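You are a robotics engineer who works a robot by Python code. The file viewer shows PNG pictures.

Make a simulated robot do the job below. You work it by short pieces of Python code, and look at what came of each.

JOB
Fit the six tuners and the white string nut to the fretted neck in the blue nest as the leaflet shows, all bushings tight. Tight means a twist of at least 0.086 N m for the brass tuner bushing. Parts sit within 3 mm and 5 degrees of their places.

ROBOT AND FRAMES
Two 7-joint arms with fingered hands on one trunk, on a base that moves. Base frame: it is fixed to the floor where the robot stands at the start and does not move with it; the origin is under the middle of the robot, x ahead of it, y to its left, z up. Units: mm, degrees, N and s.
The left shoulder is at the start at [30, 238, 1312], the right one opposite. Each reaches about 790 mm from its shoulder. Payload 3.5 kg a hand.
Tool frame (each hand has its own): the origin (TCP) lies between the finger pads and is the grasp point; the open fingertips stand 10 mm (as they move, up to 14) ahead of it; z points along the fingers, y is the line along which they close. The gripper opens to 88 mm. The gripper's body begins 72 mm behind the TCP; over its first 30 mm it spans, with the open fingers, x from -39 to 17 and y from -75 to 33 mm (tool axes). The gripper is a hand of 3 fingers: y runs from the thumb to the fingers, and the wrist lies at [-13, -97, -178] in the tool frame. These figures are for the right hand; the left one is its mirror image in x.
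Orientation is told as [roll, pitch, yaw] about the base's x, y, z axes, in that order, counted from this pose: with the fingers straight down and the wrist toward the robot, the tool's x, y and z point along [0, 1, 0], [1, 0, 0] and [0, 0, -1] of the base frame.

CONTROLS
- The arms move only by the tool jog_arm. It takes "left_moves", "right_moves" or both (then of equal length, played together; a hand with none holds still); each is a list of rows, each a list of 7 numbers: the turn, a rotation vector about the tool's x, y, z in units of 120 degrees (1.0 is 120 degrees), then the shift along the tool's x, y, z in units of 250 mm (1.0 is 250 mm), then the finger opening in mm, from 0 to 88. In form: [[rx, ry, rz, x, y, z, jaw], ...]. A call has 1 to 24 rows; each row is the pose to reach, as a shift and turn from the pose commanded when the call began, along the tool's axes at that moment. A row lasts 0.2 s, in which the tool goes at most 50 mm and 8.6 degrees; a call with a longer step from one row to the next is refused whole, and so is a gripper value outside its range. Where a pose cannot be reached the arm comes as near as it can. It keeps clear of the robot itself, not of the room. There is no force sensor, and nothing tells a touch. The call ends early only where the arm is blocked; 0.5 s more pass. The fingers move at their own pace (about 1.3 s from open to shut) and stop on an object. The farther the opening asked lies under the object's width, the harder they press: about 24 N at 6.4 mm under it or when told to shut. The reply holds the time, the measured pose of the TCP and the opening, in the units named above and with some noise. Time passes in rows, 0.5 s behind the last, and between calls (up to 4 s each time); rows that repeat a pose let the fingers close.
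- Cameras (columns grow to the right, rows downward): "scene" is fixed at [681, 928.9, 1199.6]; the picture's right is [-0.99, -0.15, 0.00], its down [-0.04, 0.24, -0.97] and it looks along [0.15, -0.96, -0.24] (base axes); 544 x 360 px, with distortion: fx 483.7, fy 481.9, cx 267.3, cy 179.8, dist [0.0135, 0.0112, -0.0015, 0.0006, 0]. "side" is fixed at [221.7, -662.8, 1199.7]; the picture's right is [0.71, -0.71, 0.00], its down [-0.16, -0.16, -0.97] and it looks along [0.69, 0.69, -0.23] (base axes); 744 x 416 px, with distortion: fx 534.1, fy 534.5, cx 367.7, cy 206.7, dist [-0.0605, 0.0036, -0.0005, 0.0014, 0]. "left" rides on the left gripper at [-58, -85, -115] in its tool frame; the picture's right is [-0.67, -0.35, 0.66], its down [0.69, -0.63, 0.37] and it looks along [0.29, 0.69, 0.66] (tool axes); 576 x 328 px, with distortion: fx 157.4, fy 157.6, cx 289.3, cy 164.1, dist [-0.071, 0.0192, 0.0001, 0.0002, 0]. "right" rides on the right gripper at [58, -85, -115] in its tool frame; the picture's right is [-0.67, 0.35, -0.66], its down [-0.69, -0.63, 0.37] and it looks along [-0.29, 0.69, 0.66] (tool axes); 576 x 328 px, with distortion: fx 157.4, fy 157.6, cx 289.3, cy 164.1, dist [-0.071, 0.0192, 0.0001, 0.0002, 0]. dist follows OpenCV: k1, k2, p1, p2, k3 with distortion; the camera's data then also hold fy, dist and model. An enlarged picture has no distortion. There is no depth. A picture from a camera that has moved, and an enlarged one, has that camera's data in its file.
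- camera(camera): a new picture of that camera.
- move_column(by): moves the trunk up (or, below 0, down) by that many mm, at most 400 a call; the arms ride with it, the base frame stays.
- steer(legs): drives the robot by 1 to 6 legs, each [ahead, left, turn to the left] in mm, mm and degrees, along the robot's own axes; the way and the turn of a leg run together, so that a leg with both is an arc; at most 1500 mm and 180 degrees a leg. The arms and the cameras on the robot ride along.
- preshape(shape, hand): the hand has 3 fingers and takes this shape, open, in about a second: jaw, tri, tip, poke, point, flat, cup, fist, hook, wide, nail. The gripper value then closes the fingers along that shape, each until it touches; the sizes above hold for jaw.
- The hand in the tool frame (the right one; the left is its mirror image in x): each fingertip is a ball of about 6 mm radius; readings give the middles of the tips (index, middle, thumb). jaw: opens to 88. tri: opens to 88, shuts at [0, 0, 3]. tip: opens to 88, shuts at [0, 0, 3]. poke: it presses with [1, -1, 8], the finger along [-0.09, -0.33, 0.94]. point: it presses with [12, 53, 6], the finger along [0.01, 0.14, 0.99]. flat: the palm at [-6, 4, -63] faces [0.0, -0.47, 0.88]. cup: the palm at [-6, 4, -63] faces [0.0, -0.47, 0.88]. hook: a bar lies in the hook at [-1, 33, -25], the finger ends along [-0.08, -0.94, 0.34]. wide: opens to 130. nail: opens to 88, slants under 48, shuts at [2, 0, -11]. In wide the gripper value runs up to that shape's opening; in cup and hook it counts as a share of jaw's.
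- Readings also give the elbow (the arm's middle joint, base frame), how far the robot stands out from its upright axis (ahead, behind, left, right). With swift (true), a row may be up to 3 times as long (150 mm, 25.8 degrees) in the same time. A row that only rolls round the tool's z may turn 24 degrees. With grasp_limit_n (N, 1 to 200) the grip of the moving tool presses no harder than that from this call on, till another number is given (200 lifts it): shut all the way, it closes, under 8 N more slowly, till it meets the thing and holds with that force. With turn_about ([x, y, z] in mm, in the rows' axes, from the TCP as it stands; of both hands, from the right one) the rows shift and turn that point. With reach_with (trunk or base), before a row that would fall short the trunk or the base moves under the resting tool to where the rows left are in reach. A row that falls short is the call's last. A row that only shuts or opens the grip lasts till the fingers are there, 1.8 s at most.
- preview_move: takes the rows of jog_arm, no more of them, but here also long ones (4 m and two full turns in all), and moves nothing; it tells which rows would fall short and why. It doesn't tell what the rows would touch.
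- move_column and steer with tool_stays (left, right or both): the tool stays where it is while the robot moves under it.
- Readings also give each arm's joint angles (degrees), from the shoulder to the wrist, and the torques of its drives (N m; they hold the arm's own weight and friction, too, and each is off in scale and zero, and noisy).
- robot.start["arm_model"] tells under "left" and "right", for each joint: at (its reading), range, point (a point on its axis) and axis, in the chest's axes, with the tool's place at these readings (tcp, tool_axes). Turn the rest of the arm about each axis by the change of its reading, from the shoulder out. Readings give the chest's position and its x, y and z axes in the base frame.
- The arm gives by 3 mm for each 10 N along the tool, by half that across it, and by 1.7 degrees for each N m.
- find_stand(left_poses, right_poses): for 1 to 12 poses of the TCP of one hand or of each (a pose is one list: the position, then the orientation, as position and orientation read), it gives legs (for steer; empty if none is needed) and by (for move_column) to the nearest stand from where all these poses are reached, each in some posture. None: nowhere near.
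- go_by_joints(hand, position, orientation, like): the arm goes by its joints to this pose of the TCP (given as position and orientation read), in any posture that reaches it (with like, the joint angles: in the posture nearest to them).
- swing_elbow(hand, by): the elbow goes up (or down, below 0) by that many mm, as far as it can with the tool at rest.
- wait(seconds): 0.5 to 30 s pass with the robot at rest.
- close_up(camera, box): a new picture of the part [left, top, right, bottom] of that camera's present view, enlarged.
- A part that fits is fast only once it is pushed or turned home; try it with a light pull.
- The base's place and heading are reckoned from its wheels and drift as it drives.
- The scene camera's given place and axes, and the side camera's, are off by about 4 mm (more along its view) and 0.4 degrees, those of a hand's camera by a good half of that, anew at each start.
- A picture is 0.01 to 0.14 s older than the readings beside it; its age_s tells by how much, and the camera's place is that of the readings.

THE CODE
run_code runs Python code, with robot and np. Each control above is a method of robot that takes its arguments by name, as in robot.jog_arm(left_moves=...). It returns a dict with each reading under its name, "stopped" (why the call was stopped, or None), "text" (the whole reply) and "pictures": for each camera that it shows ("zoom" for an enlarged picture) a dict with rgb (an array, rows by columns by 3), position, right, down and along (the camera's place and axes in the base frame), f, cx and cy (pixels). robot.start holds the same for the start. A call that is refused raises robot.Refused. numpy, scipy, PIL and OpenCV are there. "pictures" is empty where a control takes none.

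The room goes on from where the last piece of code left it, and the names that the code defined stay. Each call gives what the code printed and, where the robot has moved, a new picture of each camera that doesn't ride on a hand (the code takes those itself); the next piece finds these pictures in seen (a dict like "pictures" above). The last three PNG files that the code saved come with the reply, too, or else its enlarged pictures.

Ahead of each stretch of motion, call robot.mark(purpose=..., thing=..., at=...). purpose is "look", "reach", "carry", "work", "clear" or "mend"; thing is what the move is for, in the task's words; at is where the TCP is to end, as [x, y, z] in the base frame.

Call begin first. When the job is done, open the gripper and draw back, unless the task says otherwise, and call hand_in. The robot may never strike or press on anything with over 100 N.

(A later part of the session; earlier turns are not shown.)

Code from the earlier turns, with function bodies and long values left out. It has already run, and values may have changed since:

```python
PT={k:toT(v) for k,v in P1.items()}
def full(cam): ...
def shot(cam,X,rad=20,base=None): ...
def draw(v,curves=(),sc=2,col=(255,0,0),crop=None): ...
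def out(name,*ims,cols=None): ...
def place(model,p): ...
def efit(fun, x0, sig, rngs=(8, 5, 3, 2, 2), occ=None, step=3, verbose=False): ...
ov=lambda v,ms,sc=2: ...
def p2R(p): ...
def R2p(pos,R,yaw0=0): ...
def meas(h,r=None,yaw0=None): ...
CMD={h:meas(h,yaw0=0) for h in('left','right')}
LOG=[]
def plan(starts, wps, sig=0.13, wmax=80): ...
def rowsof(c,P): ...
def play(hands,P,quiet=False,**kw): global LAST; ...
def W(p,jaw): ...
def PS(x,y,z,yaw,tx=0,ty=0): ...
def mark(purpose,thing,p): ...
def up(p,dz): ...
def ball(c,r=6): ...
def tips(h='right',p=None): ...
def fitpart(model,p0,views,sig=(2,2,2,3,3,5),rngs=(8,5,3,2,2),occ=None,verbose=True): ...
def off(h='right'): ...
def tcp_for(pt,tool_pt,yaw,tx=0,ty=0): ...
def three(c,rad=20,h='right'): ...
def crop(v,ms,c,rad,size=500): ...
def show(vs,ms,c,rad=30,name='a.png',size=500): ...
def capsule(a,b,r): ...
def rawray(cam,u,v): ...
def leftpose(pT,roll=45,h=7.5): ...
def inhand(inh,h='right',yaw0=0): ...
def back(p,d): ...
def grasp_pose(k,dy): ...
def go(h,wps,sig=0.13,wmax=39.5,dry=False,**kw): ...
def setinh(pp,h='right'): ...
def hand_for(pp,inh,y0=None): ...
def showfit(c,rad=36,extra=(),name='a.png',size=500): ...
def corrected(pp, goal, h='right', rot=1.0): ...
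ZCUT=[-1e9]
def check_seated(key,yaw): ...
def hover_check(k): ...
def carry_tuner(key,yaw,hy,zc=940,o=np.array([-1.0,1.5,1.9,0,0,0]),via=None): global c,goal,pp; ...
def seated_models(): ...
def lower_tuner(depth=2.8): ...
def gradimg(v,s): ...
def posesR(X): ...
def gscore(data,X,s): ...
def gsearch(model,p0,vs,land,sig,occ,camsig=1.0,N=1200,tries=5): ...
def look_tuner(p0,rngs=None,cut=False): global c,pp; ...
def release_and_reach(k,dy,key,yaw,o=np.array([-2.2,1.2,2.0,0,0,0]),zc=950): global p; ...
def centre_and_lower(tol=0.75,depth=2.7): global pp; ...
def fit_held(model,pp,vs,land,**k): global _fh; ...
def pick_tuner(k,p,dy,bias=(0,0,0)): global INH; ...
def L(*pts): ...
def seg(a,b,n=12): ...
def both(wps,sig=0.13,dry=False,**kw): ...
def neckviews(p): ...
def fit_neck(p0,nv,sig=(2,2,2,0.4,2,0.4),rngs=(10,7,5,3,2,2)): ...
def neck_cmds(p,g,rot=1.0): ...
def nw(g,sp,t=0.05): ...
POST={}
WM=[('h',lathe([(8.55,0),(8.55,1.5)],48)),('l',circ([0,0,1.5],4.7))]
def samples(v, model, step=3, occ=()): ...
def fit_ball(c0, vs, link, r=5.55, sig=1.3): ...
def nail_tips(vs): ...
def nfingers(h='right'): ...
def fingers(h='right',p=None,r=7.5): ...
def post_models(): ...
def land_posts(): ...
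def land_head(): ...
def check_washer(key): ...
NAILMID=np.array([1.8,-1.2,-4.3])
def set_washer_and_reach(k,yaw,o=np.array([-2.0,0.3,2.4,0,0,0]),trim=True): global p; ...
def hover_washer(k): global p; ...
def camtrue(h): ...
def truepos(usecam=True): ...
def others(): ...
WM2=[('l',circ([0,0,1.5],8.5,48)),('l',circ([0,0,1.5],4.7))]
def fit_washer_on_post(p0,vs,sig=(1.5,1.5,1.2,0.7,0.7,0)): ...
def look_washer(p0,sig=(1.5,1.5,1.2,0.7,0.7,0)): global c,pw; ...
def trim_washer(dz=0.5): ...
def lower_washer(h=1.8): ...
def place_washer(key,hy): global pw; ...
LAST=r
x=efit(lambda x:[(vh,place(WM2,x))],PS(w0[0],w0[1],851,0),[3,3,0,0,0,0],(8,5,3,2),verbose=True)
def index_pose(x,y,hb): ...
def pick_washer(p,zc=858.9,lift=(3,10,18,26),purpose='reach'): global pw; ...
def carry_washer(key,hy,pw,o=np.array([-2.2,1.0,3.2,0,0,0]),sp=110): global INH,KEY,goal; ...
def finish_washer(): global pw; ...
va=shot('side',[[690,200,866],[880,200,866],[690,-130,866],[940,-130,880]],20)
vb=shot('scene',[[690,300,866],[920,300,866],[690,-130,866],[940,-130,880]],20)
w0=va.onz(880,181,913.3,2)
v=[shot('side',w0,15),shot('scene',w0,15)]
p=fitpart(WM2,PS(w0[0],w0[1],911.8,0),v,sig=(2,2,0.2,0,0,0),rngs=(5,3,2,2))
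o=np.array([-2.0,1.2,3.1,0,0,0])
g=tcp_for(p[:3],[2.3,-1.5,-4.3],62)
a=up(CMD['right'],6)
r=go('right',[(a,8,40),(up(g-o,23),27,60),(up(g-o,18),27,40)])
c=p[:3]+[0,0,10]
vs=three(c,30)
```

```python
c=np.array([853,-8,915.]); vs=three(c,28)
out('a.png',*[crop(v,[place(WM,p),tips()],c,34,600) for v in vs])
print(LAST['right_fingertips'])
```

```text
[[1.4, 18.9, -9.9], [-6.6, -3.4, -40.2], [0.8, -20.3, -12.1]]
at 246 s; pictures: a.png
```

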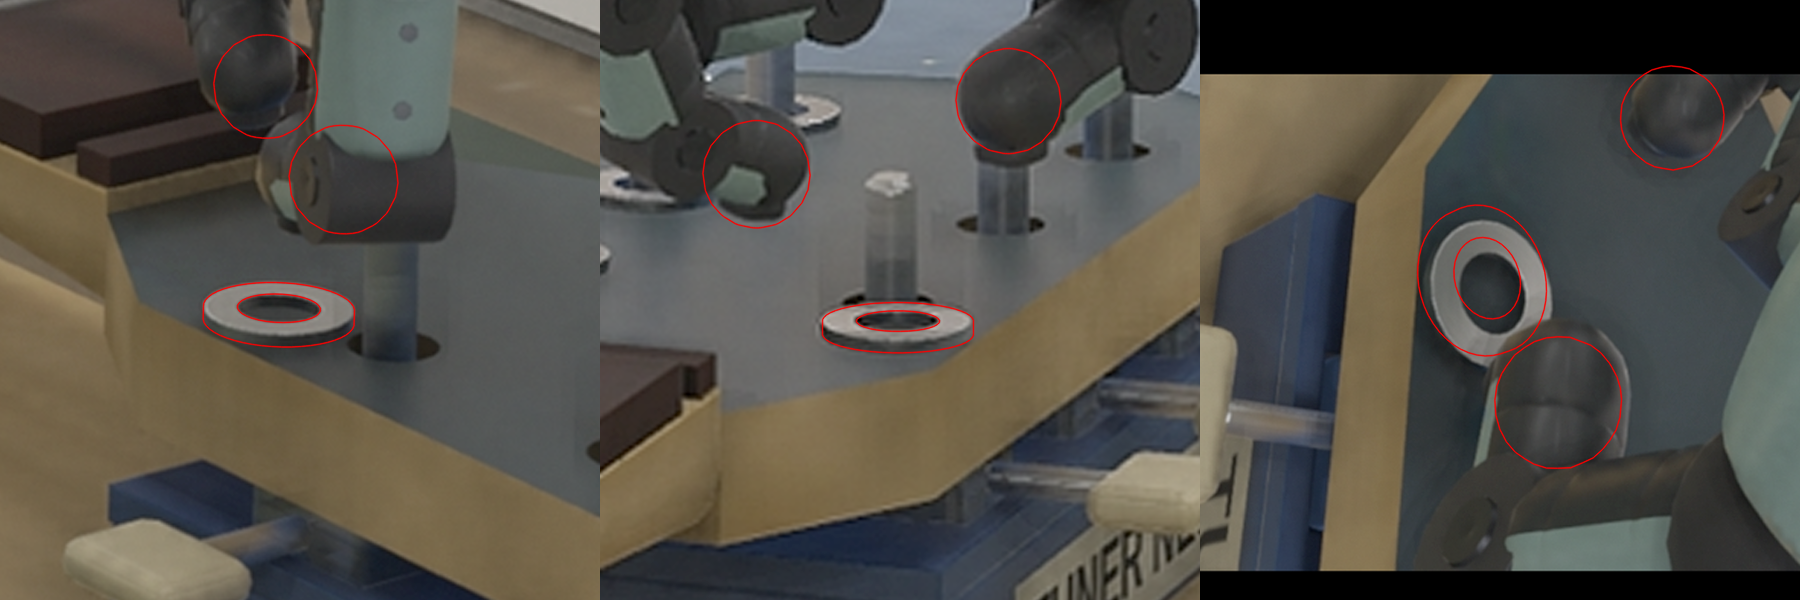

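```python
KEY=(0,0); ZCUT[0]=-1e9
for i in range(3):
    vs=three(c,28)
    pq=fit_held(WM,p,vs,land_head(),sig=(0.5,0.5,0.05,0,0,0),other=others())
    print(truepos()-CMD['right'][:3], off())
showfit(c,30,extra=[tips()],size=500)
```

```text
fit [851.55  -5.28 911.85  -0.    -0.    -0.  ] sd [0.09 0.16 0.04 0.   0.   0.  ] cam [ 2.25 -1.11 -0.93] inl 0.72 [200.3 199.9 199.8 199.5 198.4]
true-cmd by reading [-1.33  1.31  1.19] by camera [-3.93  1.18  2.45]
[-2.94  1.26  2.3 ] [-1.36  0.03  0.85  0.18  0.13  0.  ]
fit [851.57  -5.28 911.84  -0.     0.    -0.  ] sd [0.09 0.16 0.04 0.   0.   0.  ] cam [ 2.26 -1.09 -0.95] inl 0.71 [200.4 200.2 199.5 199.4 198.6]
true-cmd by reading [-1.33  1.31  1.19] by camera [-3.94  1.17  2.47]
[-2.94  1.25  2.3 ] [-1.36  0.03  0.85  0.18  0.13  0.  ]
fit [851.58  -5.28 911.84   0.     0.    -0.  ] sd [0.09 0.16 0.04 0.   0.   0.  ] cam [ 2.28 -1.08 -0.98] inl 0.72 [200.7 200.4 200.3 200.1 199.9]
true-cmd by reading [-1.33  1.31  1.19] by camera [-3.96  1.16  2.5 ]
[-2.95  1.24  2.31] [-1.36  0.03  0.85  0.18  0.13  0.  ]
at 246 s; pictures: a.png
```

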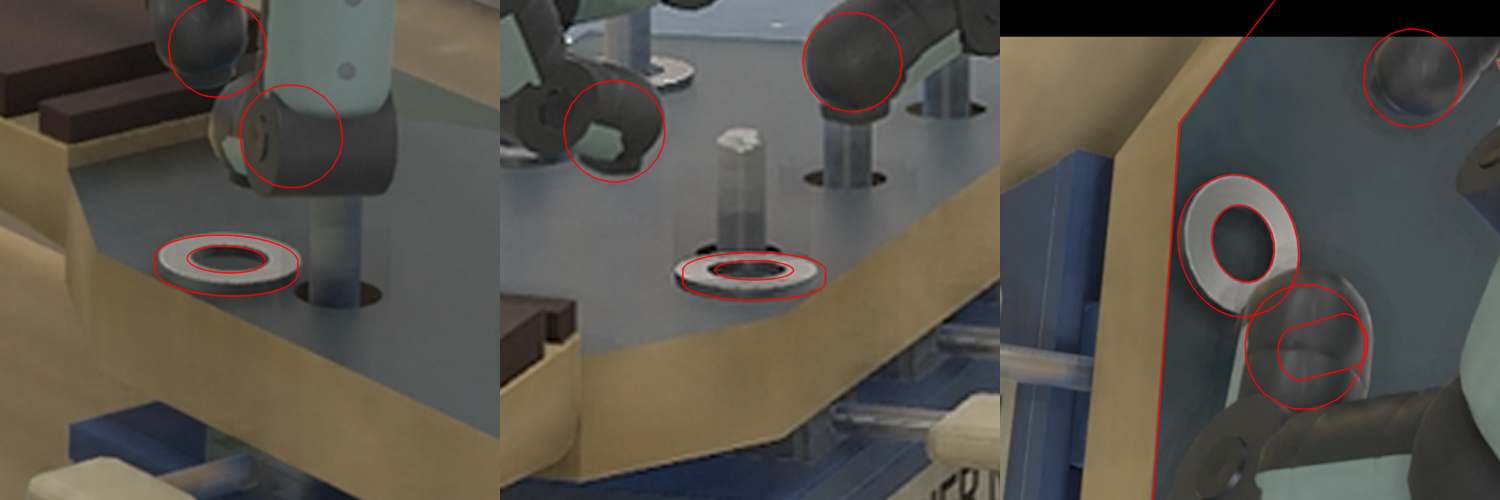

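```python
c0=CMD['right'].copy(); c1=c0.copy(); c1[:2]+=[0.87,-0.59]; c1[2]=904.4; c1[5]=55
mark('mend','washer',up(c1,3))
P=plan([W(c0,27)],[([W(up(c1,10),27)],25),([W(c1,27)],20)],0.1,39)
r=play(['right'],np.vstack([P,W(c1,27),W(c1,0)]),grasp_limit_n=5,quiet=True); print(r['right_opening'],r['right_fingertips'],off())
if r['right_opening']>5:
    mark('carry','washer',up(c1,22))
    r=play(['right'],np.array([W(up(c1,d),0) for d in (3,9,15,19)]),quiet=True); print(r['right_opening'],r['right_fingertips'],off())
    p0=up(p,18); c=p0[:3]+[0,0,0]; vs=three(c,26); ZCUT[0]=-1e9
    pw=fit_held(WM,p0,vs,land_head(),sig=(2,2,1.5,4,4,0),other=others()); showfit(c,22,size=500)
    t=truepos(); print('in hand',p2R(CMD['right']).T@(pw[:3]-t))
else:
    vs=three(c,28); out('a.png',*[crop(v,[tips()],c,34,600) for v in vs])
```

```text
8.6 [[3.4, 9.1, -9.2], [-7.5, -2.9, -44.9], [2.9, -13.7, -11.6]] [-1.85 -0.33  3.4   0.3  -0.09  0.  ]
8.6 [[3.4, 9.1, -9.2], [-7.3, -1.8, -47.5], [2.9, -13.7, -11.6]] [-1.77 -0.21  2.2   0.3  -0.09  0.  ]
fit [849.74  -5.88 930.44   1.38   0.74   0.  ] sd [0.22 0.22 0.16 1.16 0.81 0.  ] cam [1.57 0.05 0.49] inl 0.82 [128.  128.  127.6 127.6 127.1]
true-cmd by reading [-1.73  1.07  2.54] by camera [-2.58  0.94  1.22]
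in hand [ 4.63 -3.59 -4.51]
at 251 s; pictures: scene, side, a.png
```

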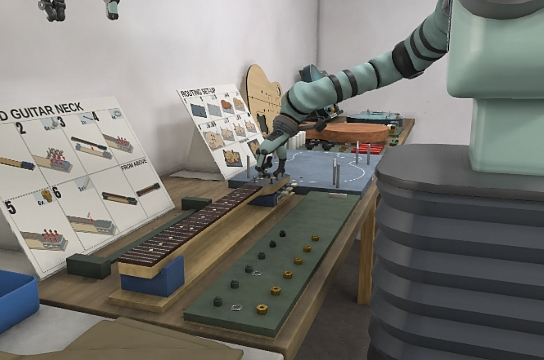

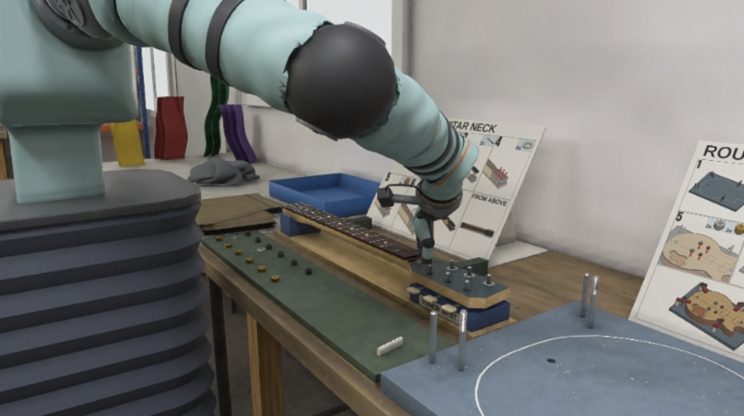

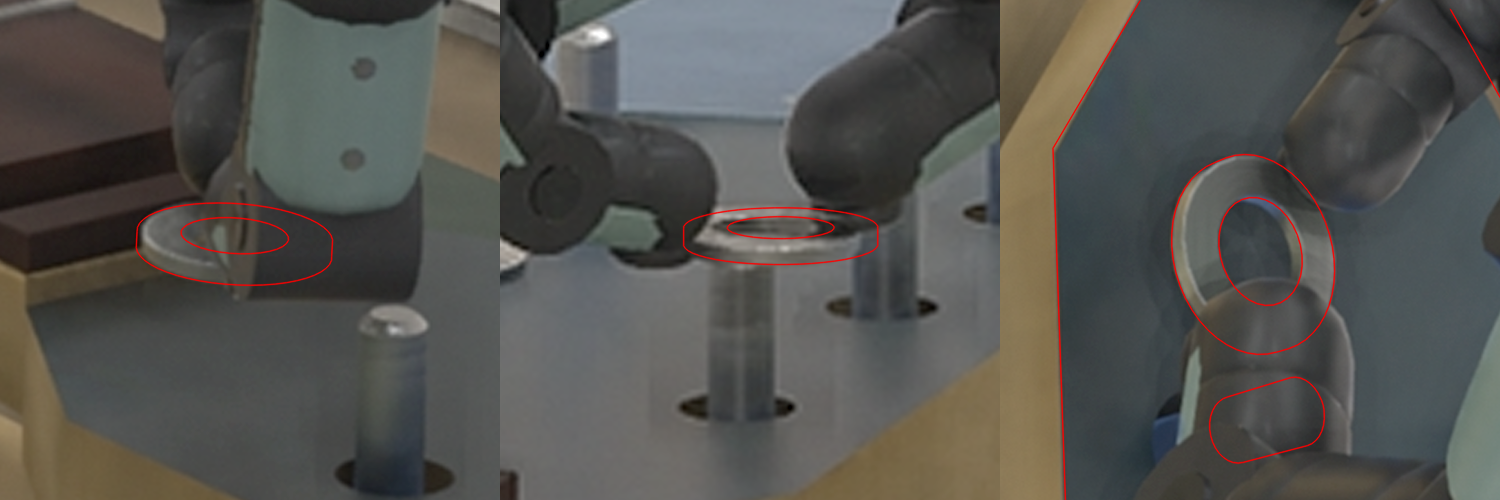

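```python
KEY=(0,0); goal=PS(*POST[KEY][:2],911.8,55)
c1=CMD['right'].copy(); c1[:2]+=goal[:2]-pw[:2]; c1[2]-=1.0
mark('carry','washer',up(c1,-15))
r=go('right',[(c1,0,40)],sig=0.1,quiet=True); print(r['right_opening'],r['right_fingertips'],off())
if r['right_opening']>4:
    pw=look_washer(up(goal,17.6))
    print(efit.inl,efit.sd[:3])
    if efit.inl>0.6 and np.linalg.norm(pw[:2]-goal[:2])<2.5 and efit.sd[0]<0.6:
        showfit(c,17,size=380,name='b.png')
        pw=lower_washer(2.0)
else:
    vs=three(c,28); out('a.png',*[crop(v,[tips()],c,34,600) for v in vs])
```

```text
8.6 [[3.4, 9.1, -9.2], [-7.3, -1.8, -47.5], [2.9, -13.7, -11.6]] [-1.31  0.53  2.3   0.5   0.02  0.  ]
fit [857.74 -17.4  929.61   1.41   0.21  55.  ] sd [0.23 0.21 0.19 1.45 0.9  0.  ] cam [ 2.68 -0.42  0.04] inl 0.74 [126.7 126.6 126.5 126.4 126.3]
err [ 0.08  0.83 17.81  1.41  0.21] 8.6
0.7416291208262306 [0.23 0.21 0.19]
fit [858.58 -17.7  913.39   0.17  -0.24  55.  ] sd [0.34 0.36 0.17] inl 0.87
err [ 0.92  0.54  1.59  0.17 -0.24] 8.6
at 254 s; pictures: scene, side, b.png, a.png
```

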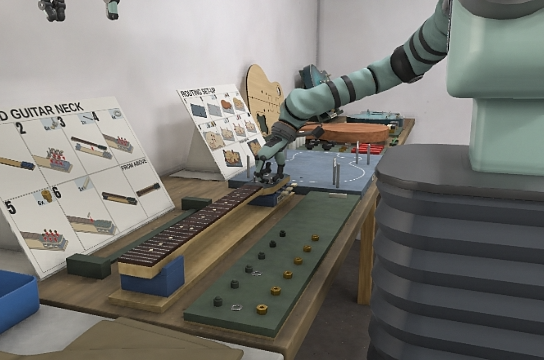

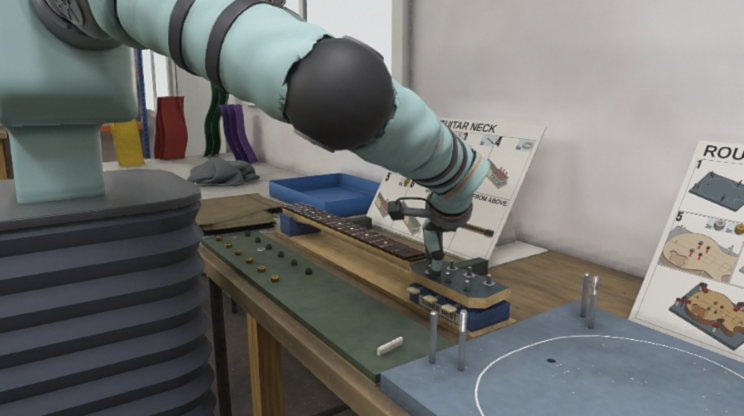

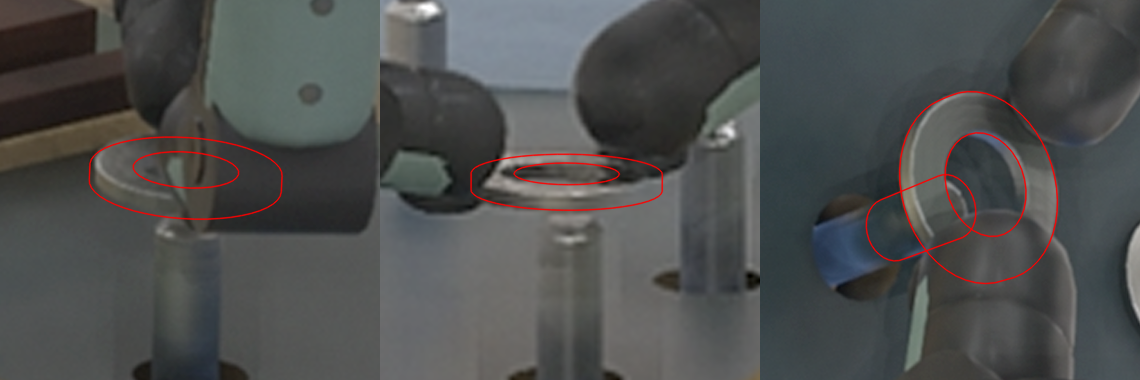

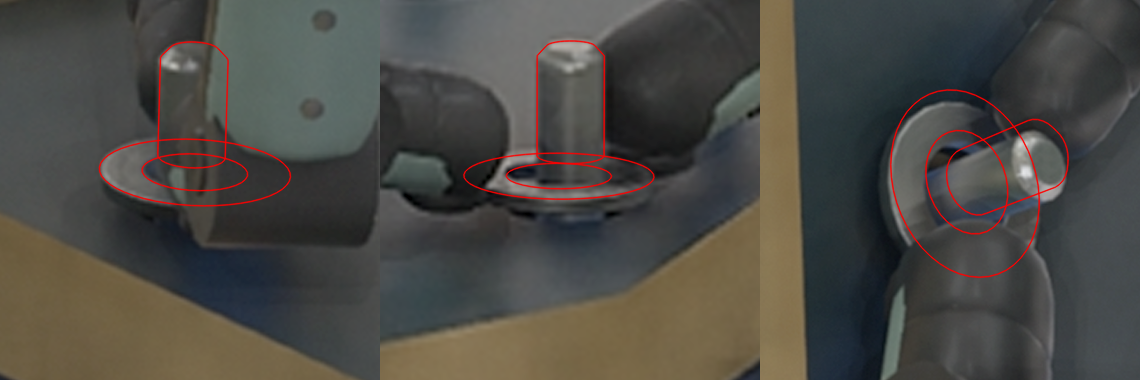

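```python
yaw=58; o=np.array([-2.0,0.3,2.4,0,0,0])
g=tcp_for(np.r_[PT['W2'][:2],866.6],NAILMID,yaw)
print(go('right',[(up(CMD['right'],27),24,100),(up(g-o,45),27,170),(up(g-o,9),27,80)],dry=True))
print(PT['W2'],PT['W1'])
```

```text
every row is in reach
right fingertips at the last pose, as now bent (base frame): [[812.0, 236.0, 882.0], [811.0, 221.0, 920.0], [797.0, 219.0, 883.0]]
[744.55 374.96 868.13] [731.89 487.2  868.14]
at 254 s; pictures: scene, side
```

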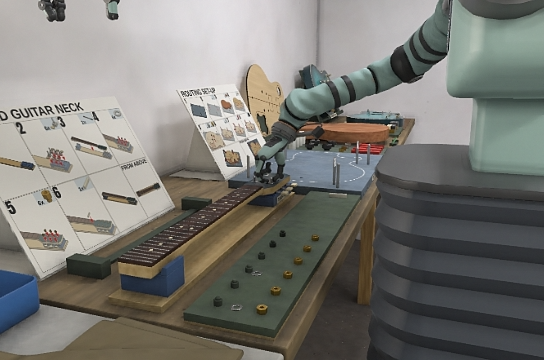

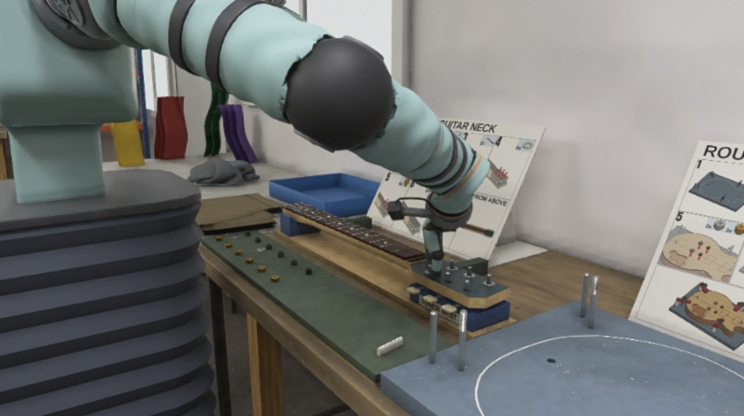

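```python
pw[:2]=goal[:2]+0.85*(pw[:2]-goal[:2])
set_washer_and_reach('W2',58)
```

```text
t 260.5 right cmd [748.71 374.73 868.9    0.     0.    58.  ] meas-cmd [-1.49 -0.57  2.8  -0.19 -0.12 -0.1 ] open 25.7 elbow [ 631.    7. 1074.] q [ 38.  12. -70.  92.  41. -66.  43.]
washer on (0, 0) [0.5  0.33 0.06] inl 0.60
fit [744.72 374.66 866.71   0.     0.     0.  ] sd [0.15 0.19 0.05 0.   0.   0.  ] cam [ 2.96 -1.96  0.65] inl 0.82 [111.9 110.3 109.5 105.   76.9]
moved [ 0.17 -0.3   0.01] [[1.9, 19.4, -10.1], [-6.8, -2.6, -40.5], [0.9, -20.1, -10.5]]
at 261 s; pictures: scene, side, a.png
```

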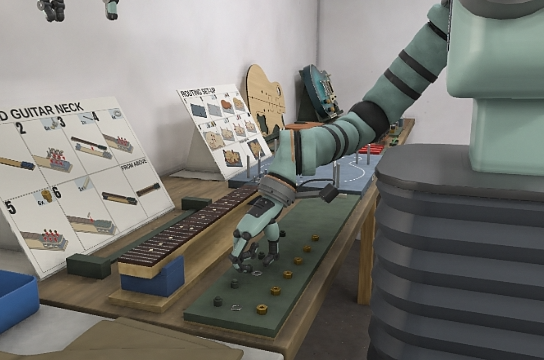

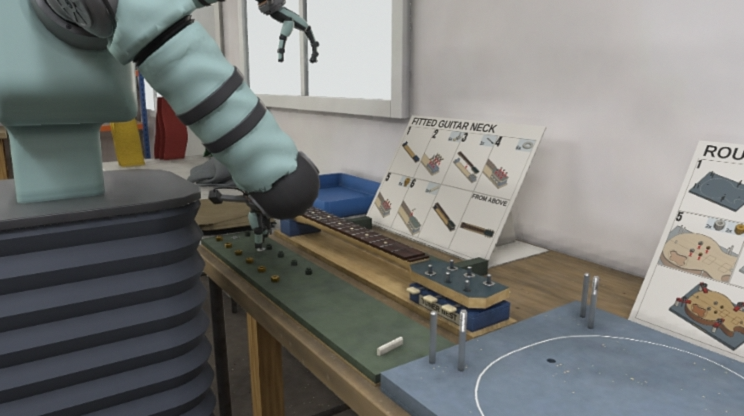

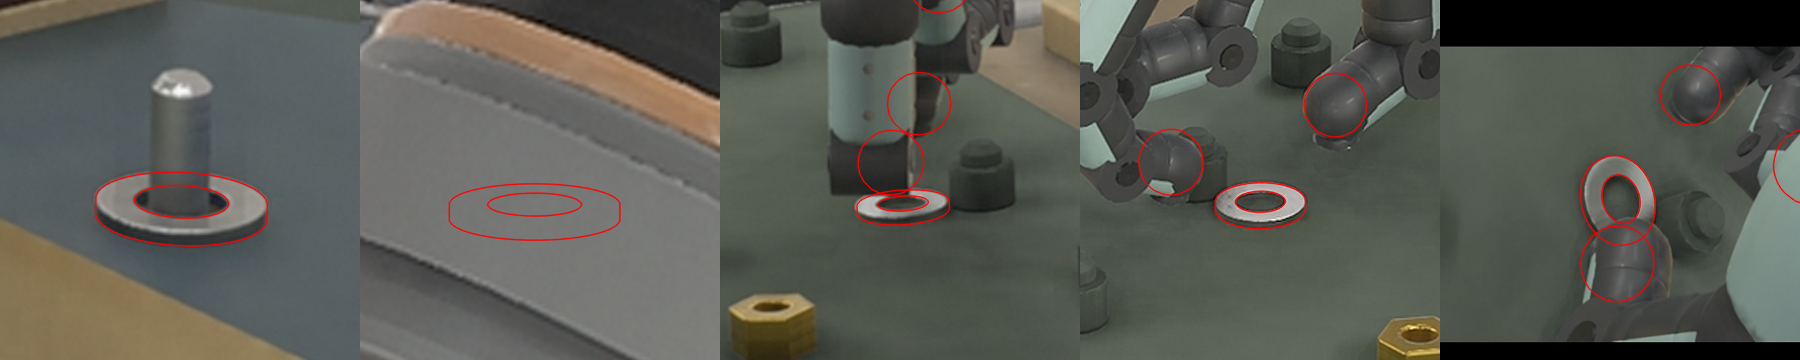

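```python
ok=pick_washer(p); print(ok)
t=truepos(); print('in hand',p2R(CMD['right']).T@(pw[:3]-t))
```

```text
true-cmd by reading [-2.75  0.34  1.91] by camera [-3.45  1.23  3.1 ]
shift [ 1.81 -1.03 -9.75  0.    0.    0.  ]
10.0 [[2.5, 8.2, -9.6], [-7.1, -3.3, -43.3], [2.2, -14.1, -11.7]] [-0.36 -0.49  2.25 -0.19 -0.12 -0.1 ]
9.9 [[2.5, 8.2, -9.6], [-7.3, -1.6, -48.0], [2.2, -14.1, -11.7]]
fit [745.41 373.82 892.23  -1.94   2.76   0.  ] sd [0.42 0.89 0.42 1.12 0.96 0.  ] cam [1.45 0.12 0.39] inl 0.61 [60.6 60.5 60.5 60.3 59.8]
True
true-cmd by reading [-1.68  0.21  1.16] by camera [-2.46 -0.23  2.84]
in hand [ 2.42 -1.57 -4.71]
at 264 s; pictures: scene, side, b.png
```

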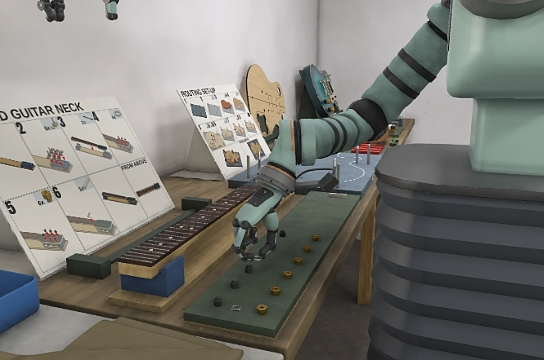

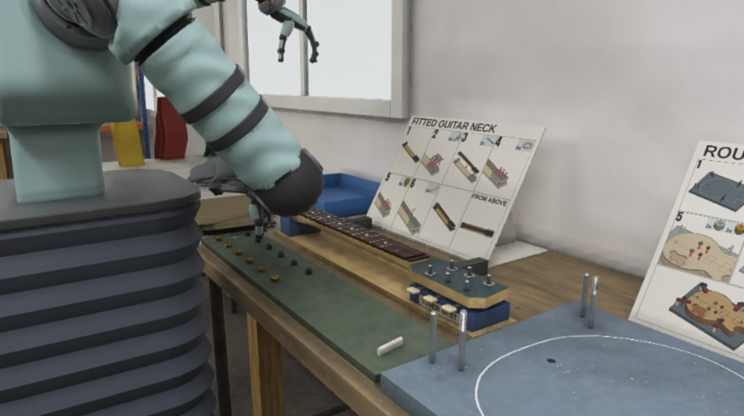

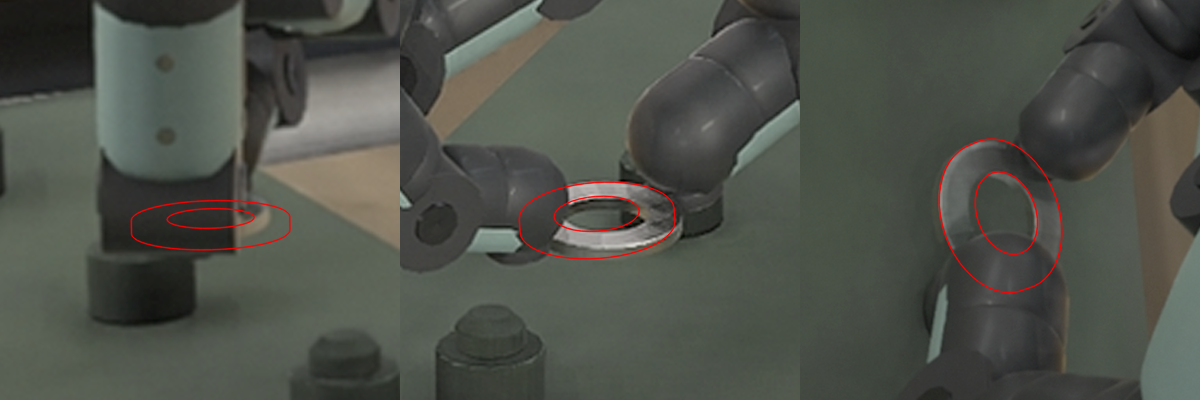

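```python
def carry_washer2(key,hy,inh=(2.4,-1.7,-4.5),sp=200,via=(785,-10)):
    global goal,KEY
    KEY=key; o=np.array([-2.2,1.1,2.4,0,0,0])
    goal=PS(*POST[key][:2],911.8,hy); hg=tcp_for(goal[:3],inh,hy); mark('carry','washer',hg)
    c0=CMD['right']; b=up(hg-o,27); m=b.copy(); m[:2]=via; m[2]=b[2]-2
    r=go('right',[(m,0,sp),(b,0,130),(up(hg-o,20.5),0,25)],sig=0.25,quiet=True); print(r['right_opening'],off())
    if r['right_opening']<4: raise RuntimeError('washer lost')
    return look_washer(up(goal,20.5))
pw=carry_washer2((0,2),55); print(efit.inl,efit.sd[:3])
```

```text
0.0 [-2.34  0.47  1.6   0.02 -0.14 -0.1 ]
Traceback (most recent call last):
  File "code120", line 9, in <module>
    pw=carry_washer2((0,2),55); print(efit.inl,efit.sd[:3])
  File "code120", line 7, in carry_washer2
    if r['right_opening']<4: raise RuntimeError('washer lost')
                             ^^^^^^^^^^^^^^^^^^^^^^^^^^^^^^^^^
RuntimeError: washer lost
at 269 s; pictures: scene, side
```

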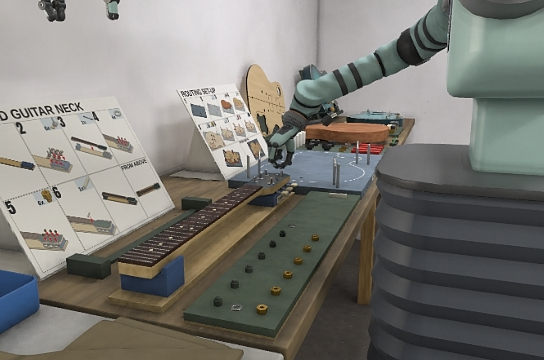

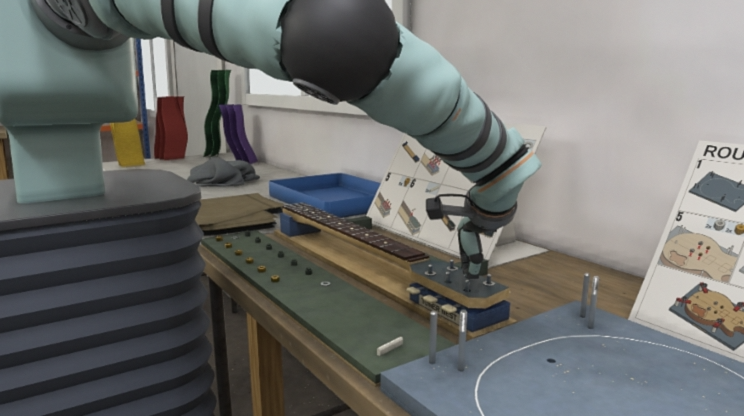

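```python
v=full('side'); X=v.onz([[325,283]],868)[0] if np.ndim(v.onz([[325,283]],868))>1 else v.onz([[325,283]],868); print(X)
vs=[shot('side',X,30),shot('scene',X,30)]; ZCUT[0]=-1e9
p0=PS(X[0],X[1],866.7,0)
x,sc=gsearch(WM,p0,vs,[],np.array([4,4,0.1,0,0,0]),[],N=1000,tries=4); print(x,sc)
p=fitpart(WM,x[:6],vs,sig=(1,1,0.05,0,0,0),rngs=(3,2,2)); print(p)
out('a.png',*[crop(a,[place(WM,p)],p[:3],34,500) for a in vs])
print(LAST['right_joint angles'],LAST['chest'] if 'chest' in LAST else [k for k in LAST])
for h,cm,m,r in LOG[-8:]: print(r['time'],cm,np.round(r['right_joint angles']),[r[k] for k in r if 'chest' in k][:1])
```

```text
Traceback (most recent call last):
  File "code121", line 1, in <module>
    v=full('side'); X=v.onz([[325,283]],868)[0] if np.ndim(v.onz([[325,283]],868))>1 else v.onz([[325,283]],868); print(X)
                                                           ~~~~~^^^^^^^^^^^^^^^^^
TypeError: View.onz() missing 1 required positional argument: 'z'
at 269 s; pictures: none, as the robot has not moved
```

```python
v=full('side'); X=v.onz(325,283,868); print(X)
vs=[shot('side',X,30),shot('scene',X,30)]; ZCUT[0]=-1e9
p0=PS(X[0],X[1],866.7,0)
x,sc=gsearch(WM,p0,vs,[],np.array([4,4,0.1,0,0,0]),[],N=1000,tries=4); print(x,sc)
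p=fitpart(WM,x[:6],vs,sig=(1,1,0.05,0,0,0),rngs=(3,2,2)); print(p)
out('a.png',*[crop(a,[place(WM,p)],p[:3],34,500) for a in vs])
print([k for k in LAST])
for h,cm,m,r in LOG[-8:]: print(r['time'],cm,np.round(r['right_joint angles']),[r[k] for k in r if 'chest' in k][:1])
```

```text
[759.88 138.27 868.  ]
[759.11 135.78 866.72  -0.    -0.    -0.    -0.01   0.06  -0.05] [np.float64(83.5), np.float64(83.5), np.float64(83.5), np.float64(83.5)]
n 133 inl 0.95 sd [0.15 0.18 0.04 0.   0.   0.  ]
[759.16 135.79 866.73  -0.    -0.    -0.  ]
['stopped', 'text', 'time', 'left_position', 'left_orientation', 'left_opening', 'left_shape', 'left_fingertips', 'left_joint angles', 'left_joint torques', 'left_elbow', 'right_position', 'right_orientation', 'right_opening', 'right_shape', 'right_fingertips', 'right_joint angles', 'right_joint torques', 'right_elbow', "right joints allow a turn about the tool's z of", 'trunk travel left (down, up)', 'robot x, y, heading', 'stands out', 'chest position', 'chest axes', 'pictures']
250.9 [857.89  -6.65 923.4    0.     0.    55.  ] [ 32.  65. -52.  96.  99. -45. -20.] [[438.9, 185.9, 1306.7]]
252.0 [865.81 -19.01 922.4    0.     0.    55.  ] [ 32.  65. -51.  93. 103. -46. -24.] [[438.9, 185.8, 1306.7]]
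253.6 [865.74 -19.72 906.59   0.     0.    55.  ] [ 31.  63. -52.  91. 102. -45. -27.] [[438.9, 185.9, 1306.7]]
255.6 [865.12 -20.08 905.21   0.     0.    55.  ] [ 31.  63. -52.  90. 102. -45. -27.] [[438.9, 185.9, 1306.7]]
260.5 [748.71 374.73 868.9    0.     0.    58.  ] [ 38.  12. -70.  92.  41. -66.  43.] [[438.9, 188.2, 1307.8]]
263.1 [750.52 373.69 859.15   0.     0.    58.  ] [ 37.  12. -70.  90.  40. -63.  42.] [[438.9, 188.2, 1307.8]]
264.3 [750.52 373.69 885.15   0.     0.    58.  ] [ 38.  13. -69.  94.  43. -69.  44.] [[438.9, 188.2, 1307.8]]
269.1 [862.85 -99.59 925.4    0.     0.    55.  ] [ 33.  72. -56.  85. 124. -45. -46.] [[439.5, 185.6, 1306.3]]
at 269 s; pictures: a.png
```

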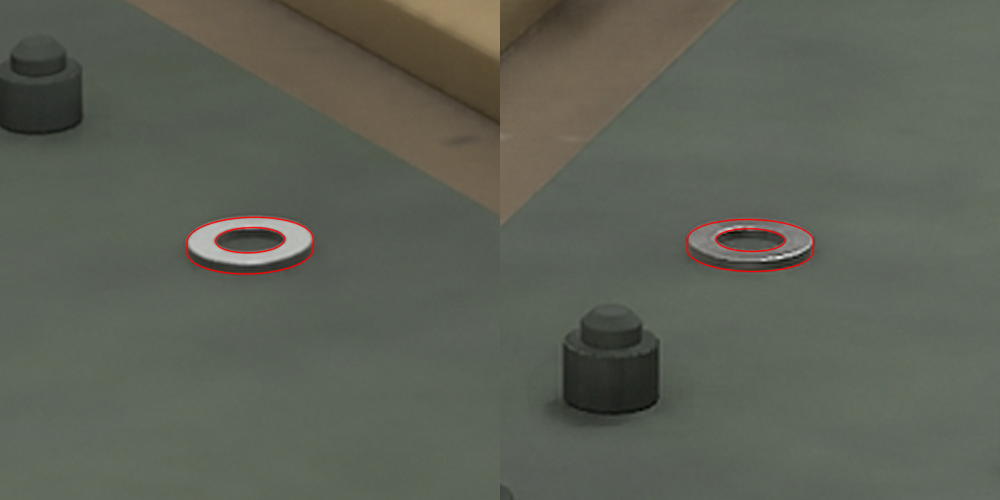

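```python
PT['W2']=np.r_[p[:2],868.1]; yaw=28; o=np.array([-2.0,0.3,2.4,0,0,0])
g=tcp_for(np.r_[PT['W2'][:2],866.6],NAILMID,yaw); mark('mend','washer',g)
c0=CMD['right'].copy(); a=up(c0,8); b=up(g-o,42); m=a*0.5+b*0.5; m[2]=a[2]; a[:2]=0.97*a[:2]+0.03*b[:2]
go('right',[(a,10,70),(m,27,170),(b,27,170),(up(g-o,9),27,80)],sig=0.15)
out('a.png',*hover_washer('W2'))
```

```text
t 272.6 right cmd [763.06 134.46 868.9    0.     0.    28.  ] meas-cmd [-0.5   0.94  2.9   0.22  0.23 -0.3 ] open 26.3 elbow [ 552. -174. 1102.] q [ 22.  47. -61. 117.  31. -66.  66.]
fit [759.19 135.75 866.73   0.     0.    -0.  ] sd [0.16 0.19 0.04 0.   0.   0.  ] cam [ 0.85 -1.74 -1.29] inl 0.82 [139.8 139.8 139.8 139.8 139.5]
moved [ 0.03 -0.03  0.03] [[2.3, 19.9, -10.3], [-8.8, -3.3, -40.1], [0.3, -20.7, -11.6]]
at 273 s; pictures: scene, side, a.png
```

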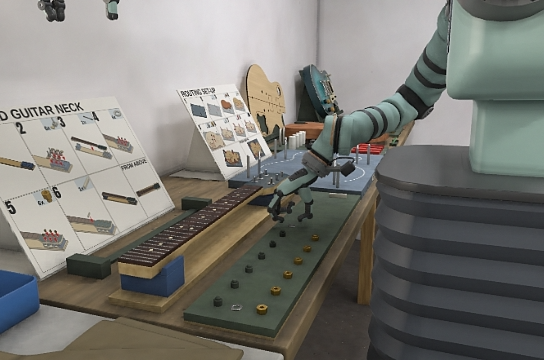

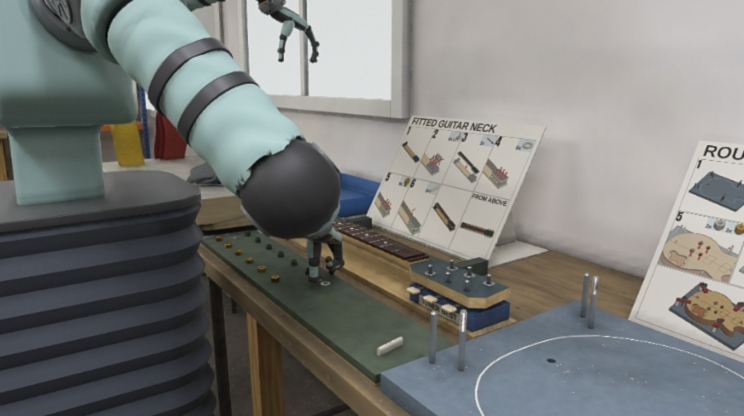

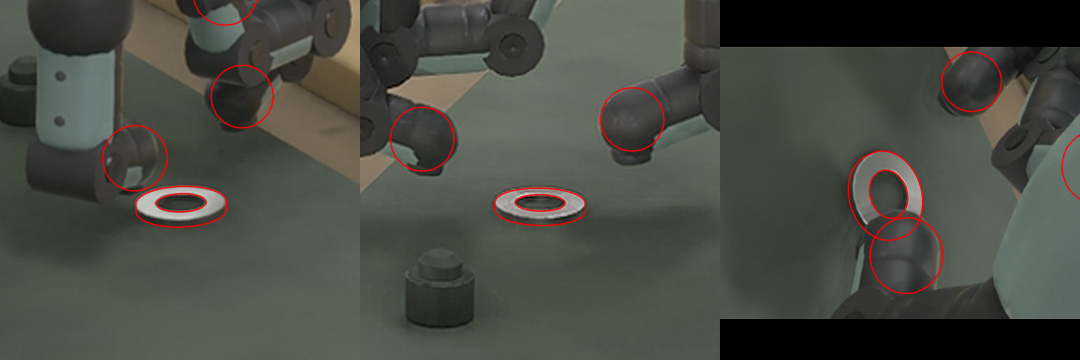

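```python
ok=pick_washer(p,purpose='mend'); print(ok)
t=truepos(); print('in hand',p2R(CMD['right']).T@(pw[:3]-t))
vs=three(pw[:3],16); out('b.png',*[crop(v,[],pw[:3],18,620) for v in vs])
```

```text
true-cmd by reading [-0.95  1.9   2.79] by camera [-2.25  2.18  2.82]
shift [ 0.43 -2.   -9.9   0.    0.    0.  ]
8.2 [[3.0, 9.4, -9.5], [-7.2, -3.0, -43.8], [1.5, -13.9, -11.5]] [-1.2   0.65  3.3   0.22  0.23 -0.3 ]
8.1 [[3.0, 9.4, -9.5], [-7.2, -3.0, -47.8], [1.5, -13.9, -11.5]]
fit [758.16 135.71 892.35   3.47   4.22  -0.  ] sd [0.42 0.41 0.15 1.07 1.04 0.  ] cam [ 0.54 -1.57  0.  ] inl 0.66 [69.5 69.5 69.1 68.8 67.6]
True
true-cmd by reading [-1.82  0.96  2.6 ] by camera [-1.94  1.6   2.18]
in hand [ 3.22 -2.1  -4.61]
at 276 s; pictures: scene, side, b.png
```

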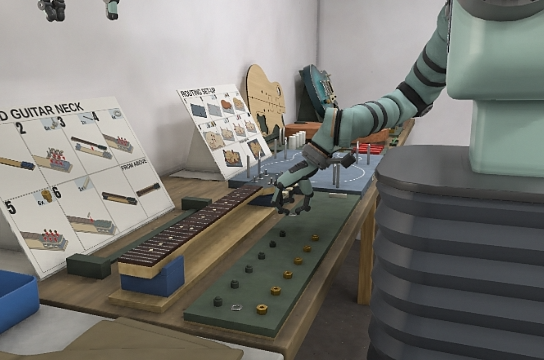

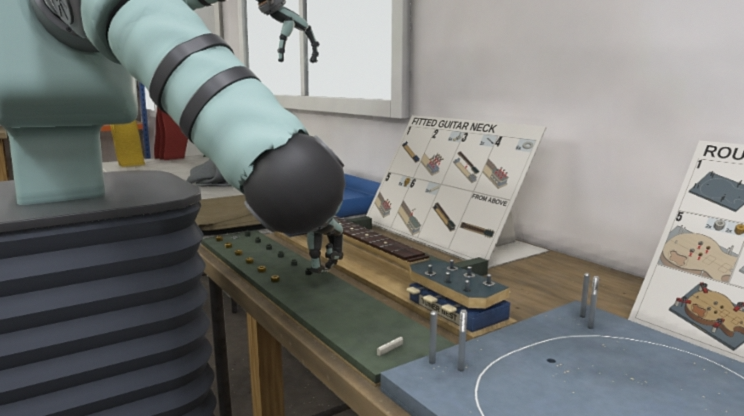

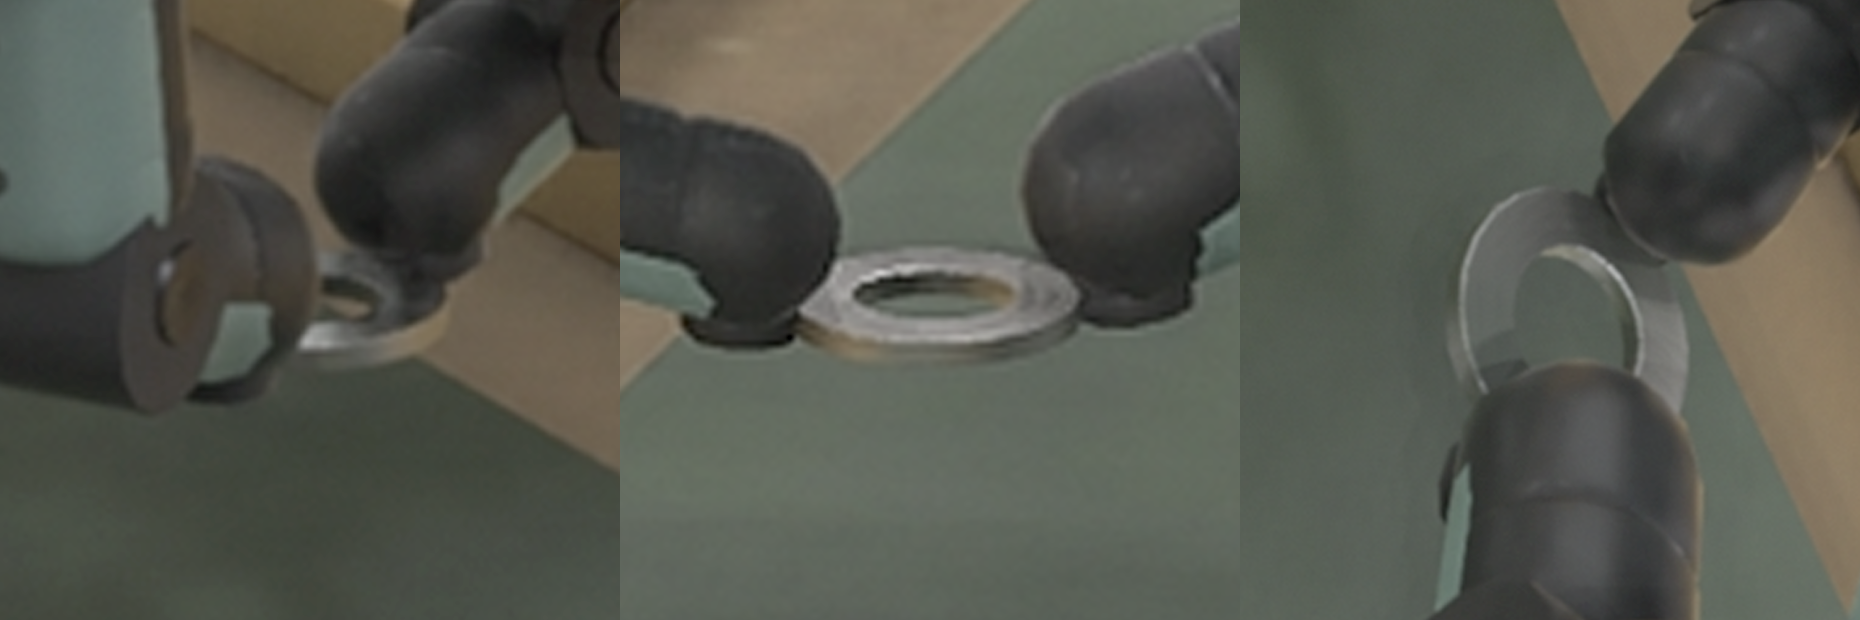

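```python
def carry_washer2(key,hy,inh=(2.4,-1.7,-4.5),sp=85,via=(785,-30)):
    global goal,KEY
    KEY=key; o=np.array([-2.2,1.1,2.2,0,0,0])
    goal=PS(*POST[key][:2],911.8,hy); hg=tcp_for(goal[:3],inh,hy); mark('carry','washer',hg)
    c0=CMD['right']; b=up(hg-o,24); m=b.copy(); m[:2]=via; m[2]=b[2]-3
    r=go('right',[(m,0,sp),(b,0,70),(up(hg-o,20),0,20)],sig=0.25,quiet=True); print(r['right_opening'],off())
    if r['right_opening']<4: raise RuntimeError('washer lost')
    return look_washer(up(goal,20))
pw=carry_washer2((0,2),28,inh=(3.0,-2,-4.6)); print(efit.inl,efit.sd[:3])
```

```text
8.0 [-0.96  0.17  3.9   0.05 -0.09 -0.2 ]
fit [857.39 -98.29 932.15   0.06   0.05  28.  ] sd [0.2  0.14 0.14 1.09 0.95 0.  ] cam [ 0.33 -2.57 -1.93] inl 0.76 [146.6 145.5 145.4 145.2 144.4]
err [-0.31  0.22 20.35  0.06  0.05] 8.0
0.7554998122247095 [0.2  0.14 0.14]
at 282 s; pictures: scene, side, a.png
```

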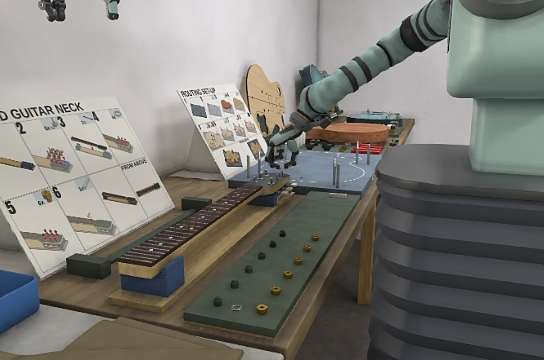

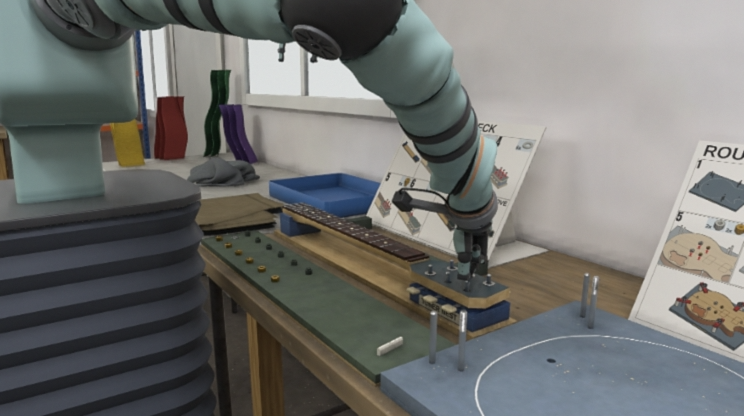

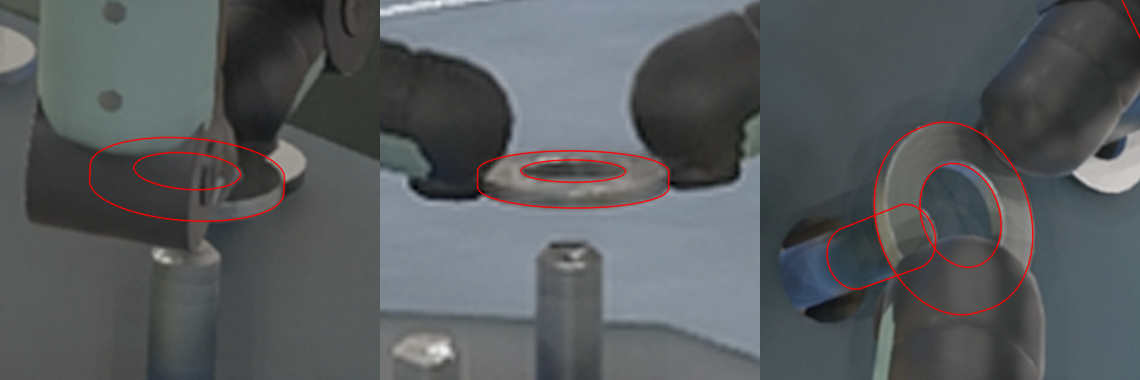

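```python
pw=lower_washer(1.8)
```

```text
fit [857.17 -98.74 913.48  -0.02   0.11  28.  ] sd [0.33 0.31 0.13] inl 0.79
err [-0.54 -0.23  1.68 -0.02  0.11] 8.0
at 284 s; pictures: scene, side, a.png
```

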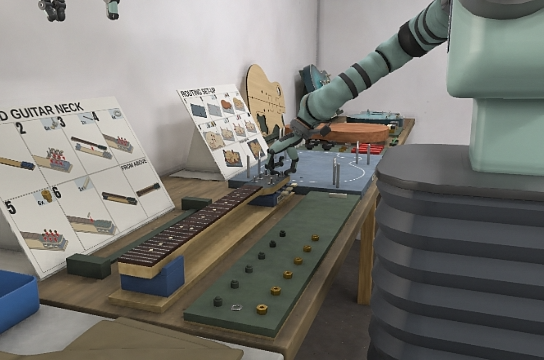

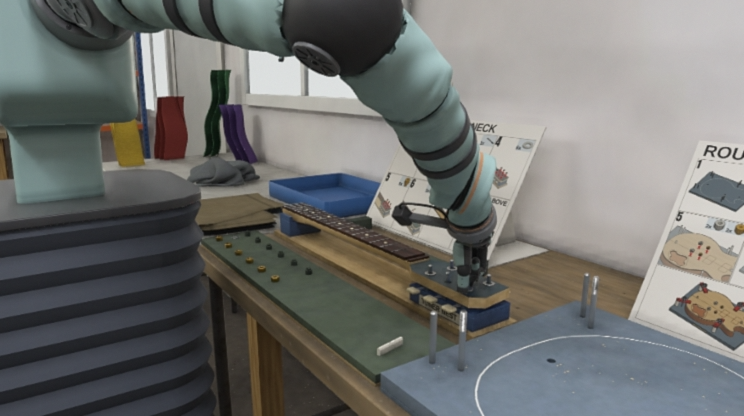

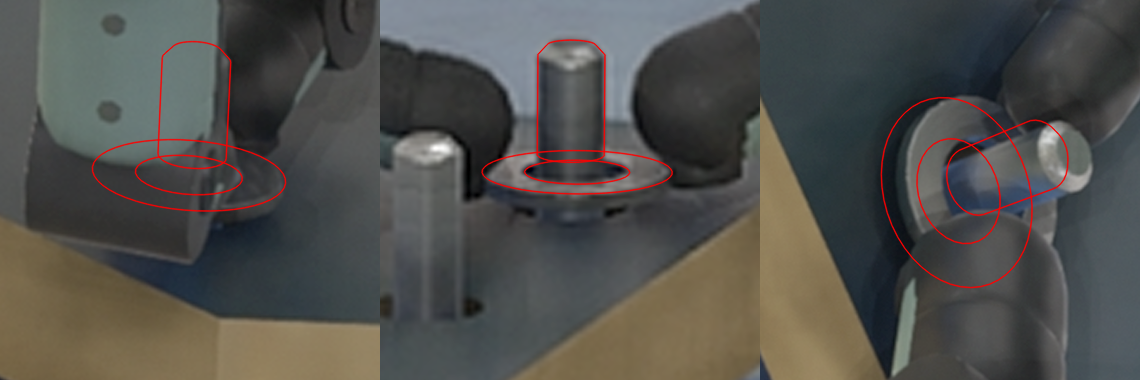

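```python
yaw=40
g=tcp_for(np.r_[PT['W1'][:2],866.6],NAILMID,yaw)
tx=go('right',[(up(CMD['right'],27),24,100),(up(g-o,45),27,170),(up(g-o,9),27,80)],dry=True); print(tx)
if tx.startswith('every row'): set_washer_and_reach('W1',yaw)
```

```text
every row is in reach
right fingertips at the last pose, as now bent (base frame): [[823.0, 347.0, 882.0], [817.0, 332.0, 919.0], [804.0, 335.0, 883.0]]
t 291.9 right cmd [735.97 486.29 868.9    0.     0.    40.  ] meas-cmd [-1.04  0.39  2.9   0.22  0.05 -0.2 ] open 27.1 elbow [ 658.  136. 1125.] q [ 56.  -9. -87.  70.  37. -69.  85.]
washer on (0, 2) [-0.04 -0.05 -0.  ] inl 0.64
fit [731.89 487.35 866.71   0.     0.    -0.  ] sd [0.11 0.13 0.04 0.   0.   0.  ] cam [ 2.12 -1.01 -0.06] inl 0.85 [147.8 147.8 147.7 147.5 147.3]
moved [0.   0.15 0.01] [[1.5, 19.3, -10.4], [-7.4, -3.0, -40.5], [2.1, -20.2, -11.9]]
at 292 s; pictures: scene, side, a.png
```

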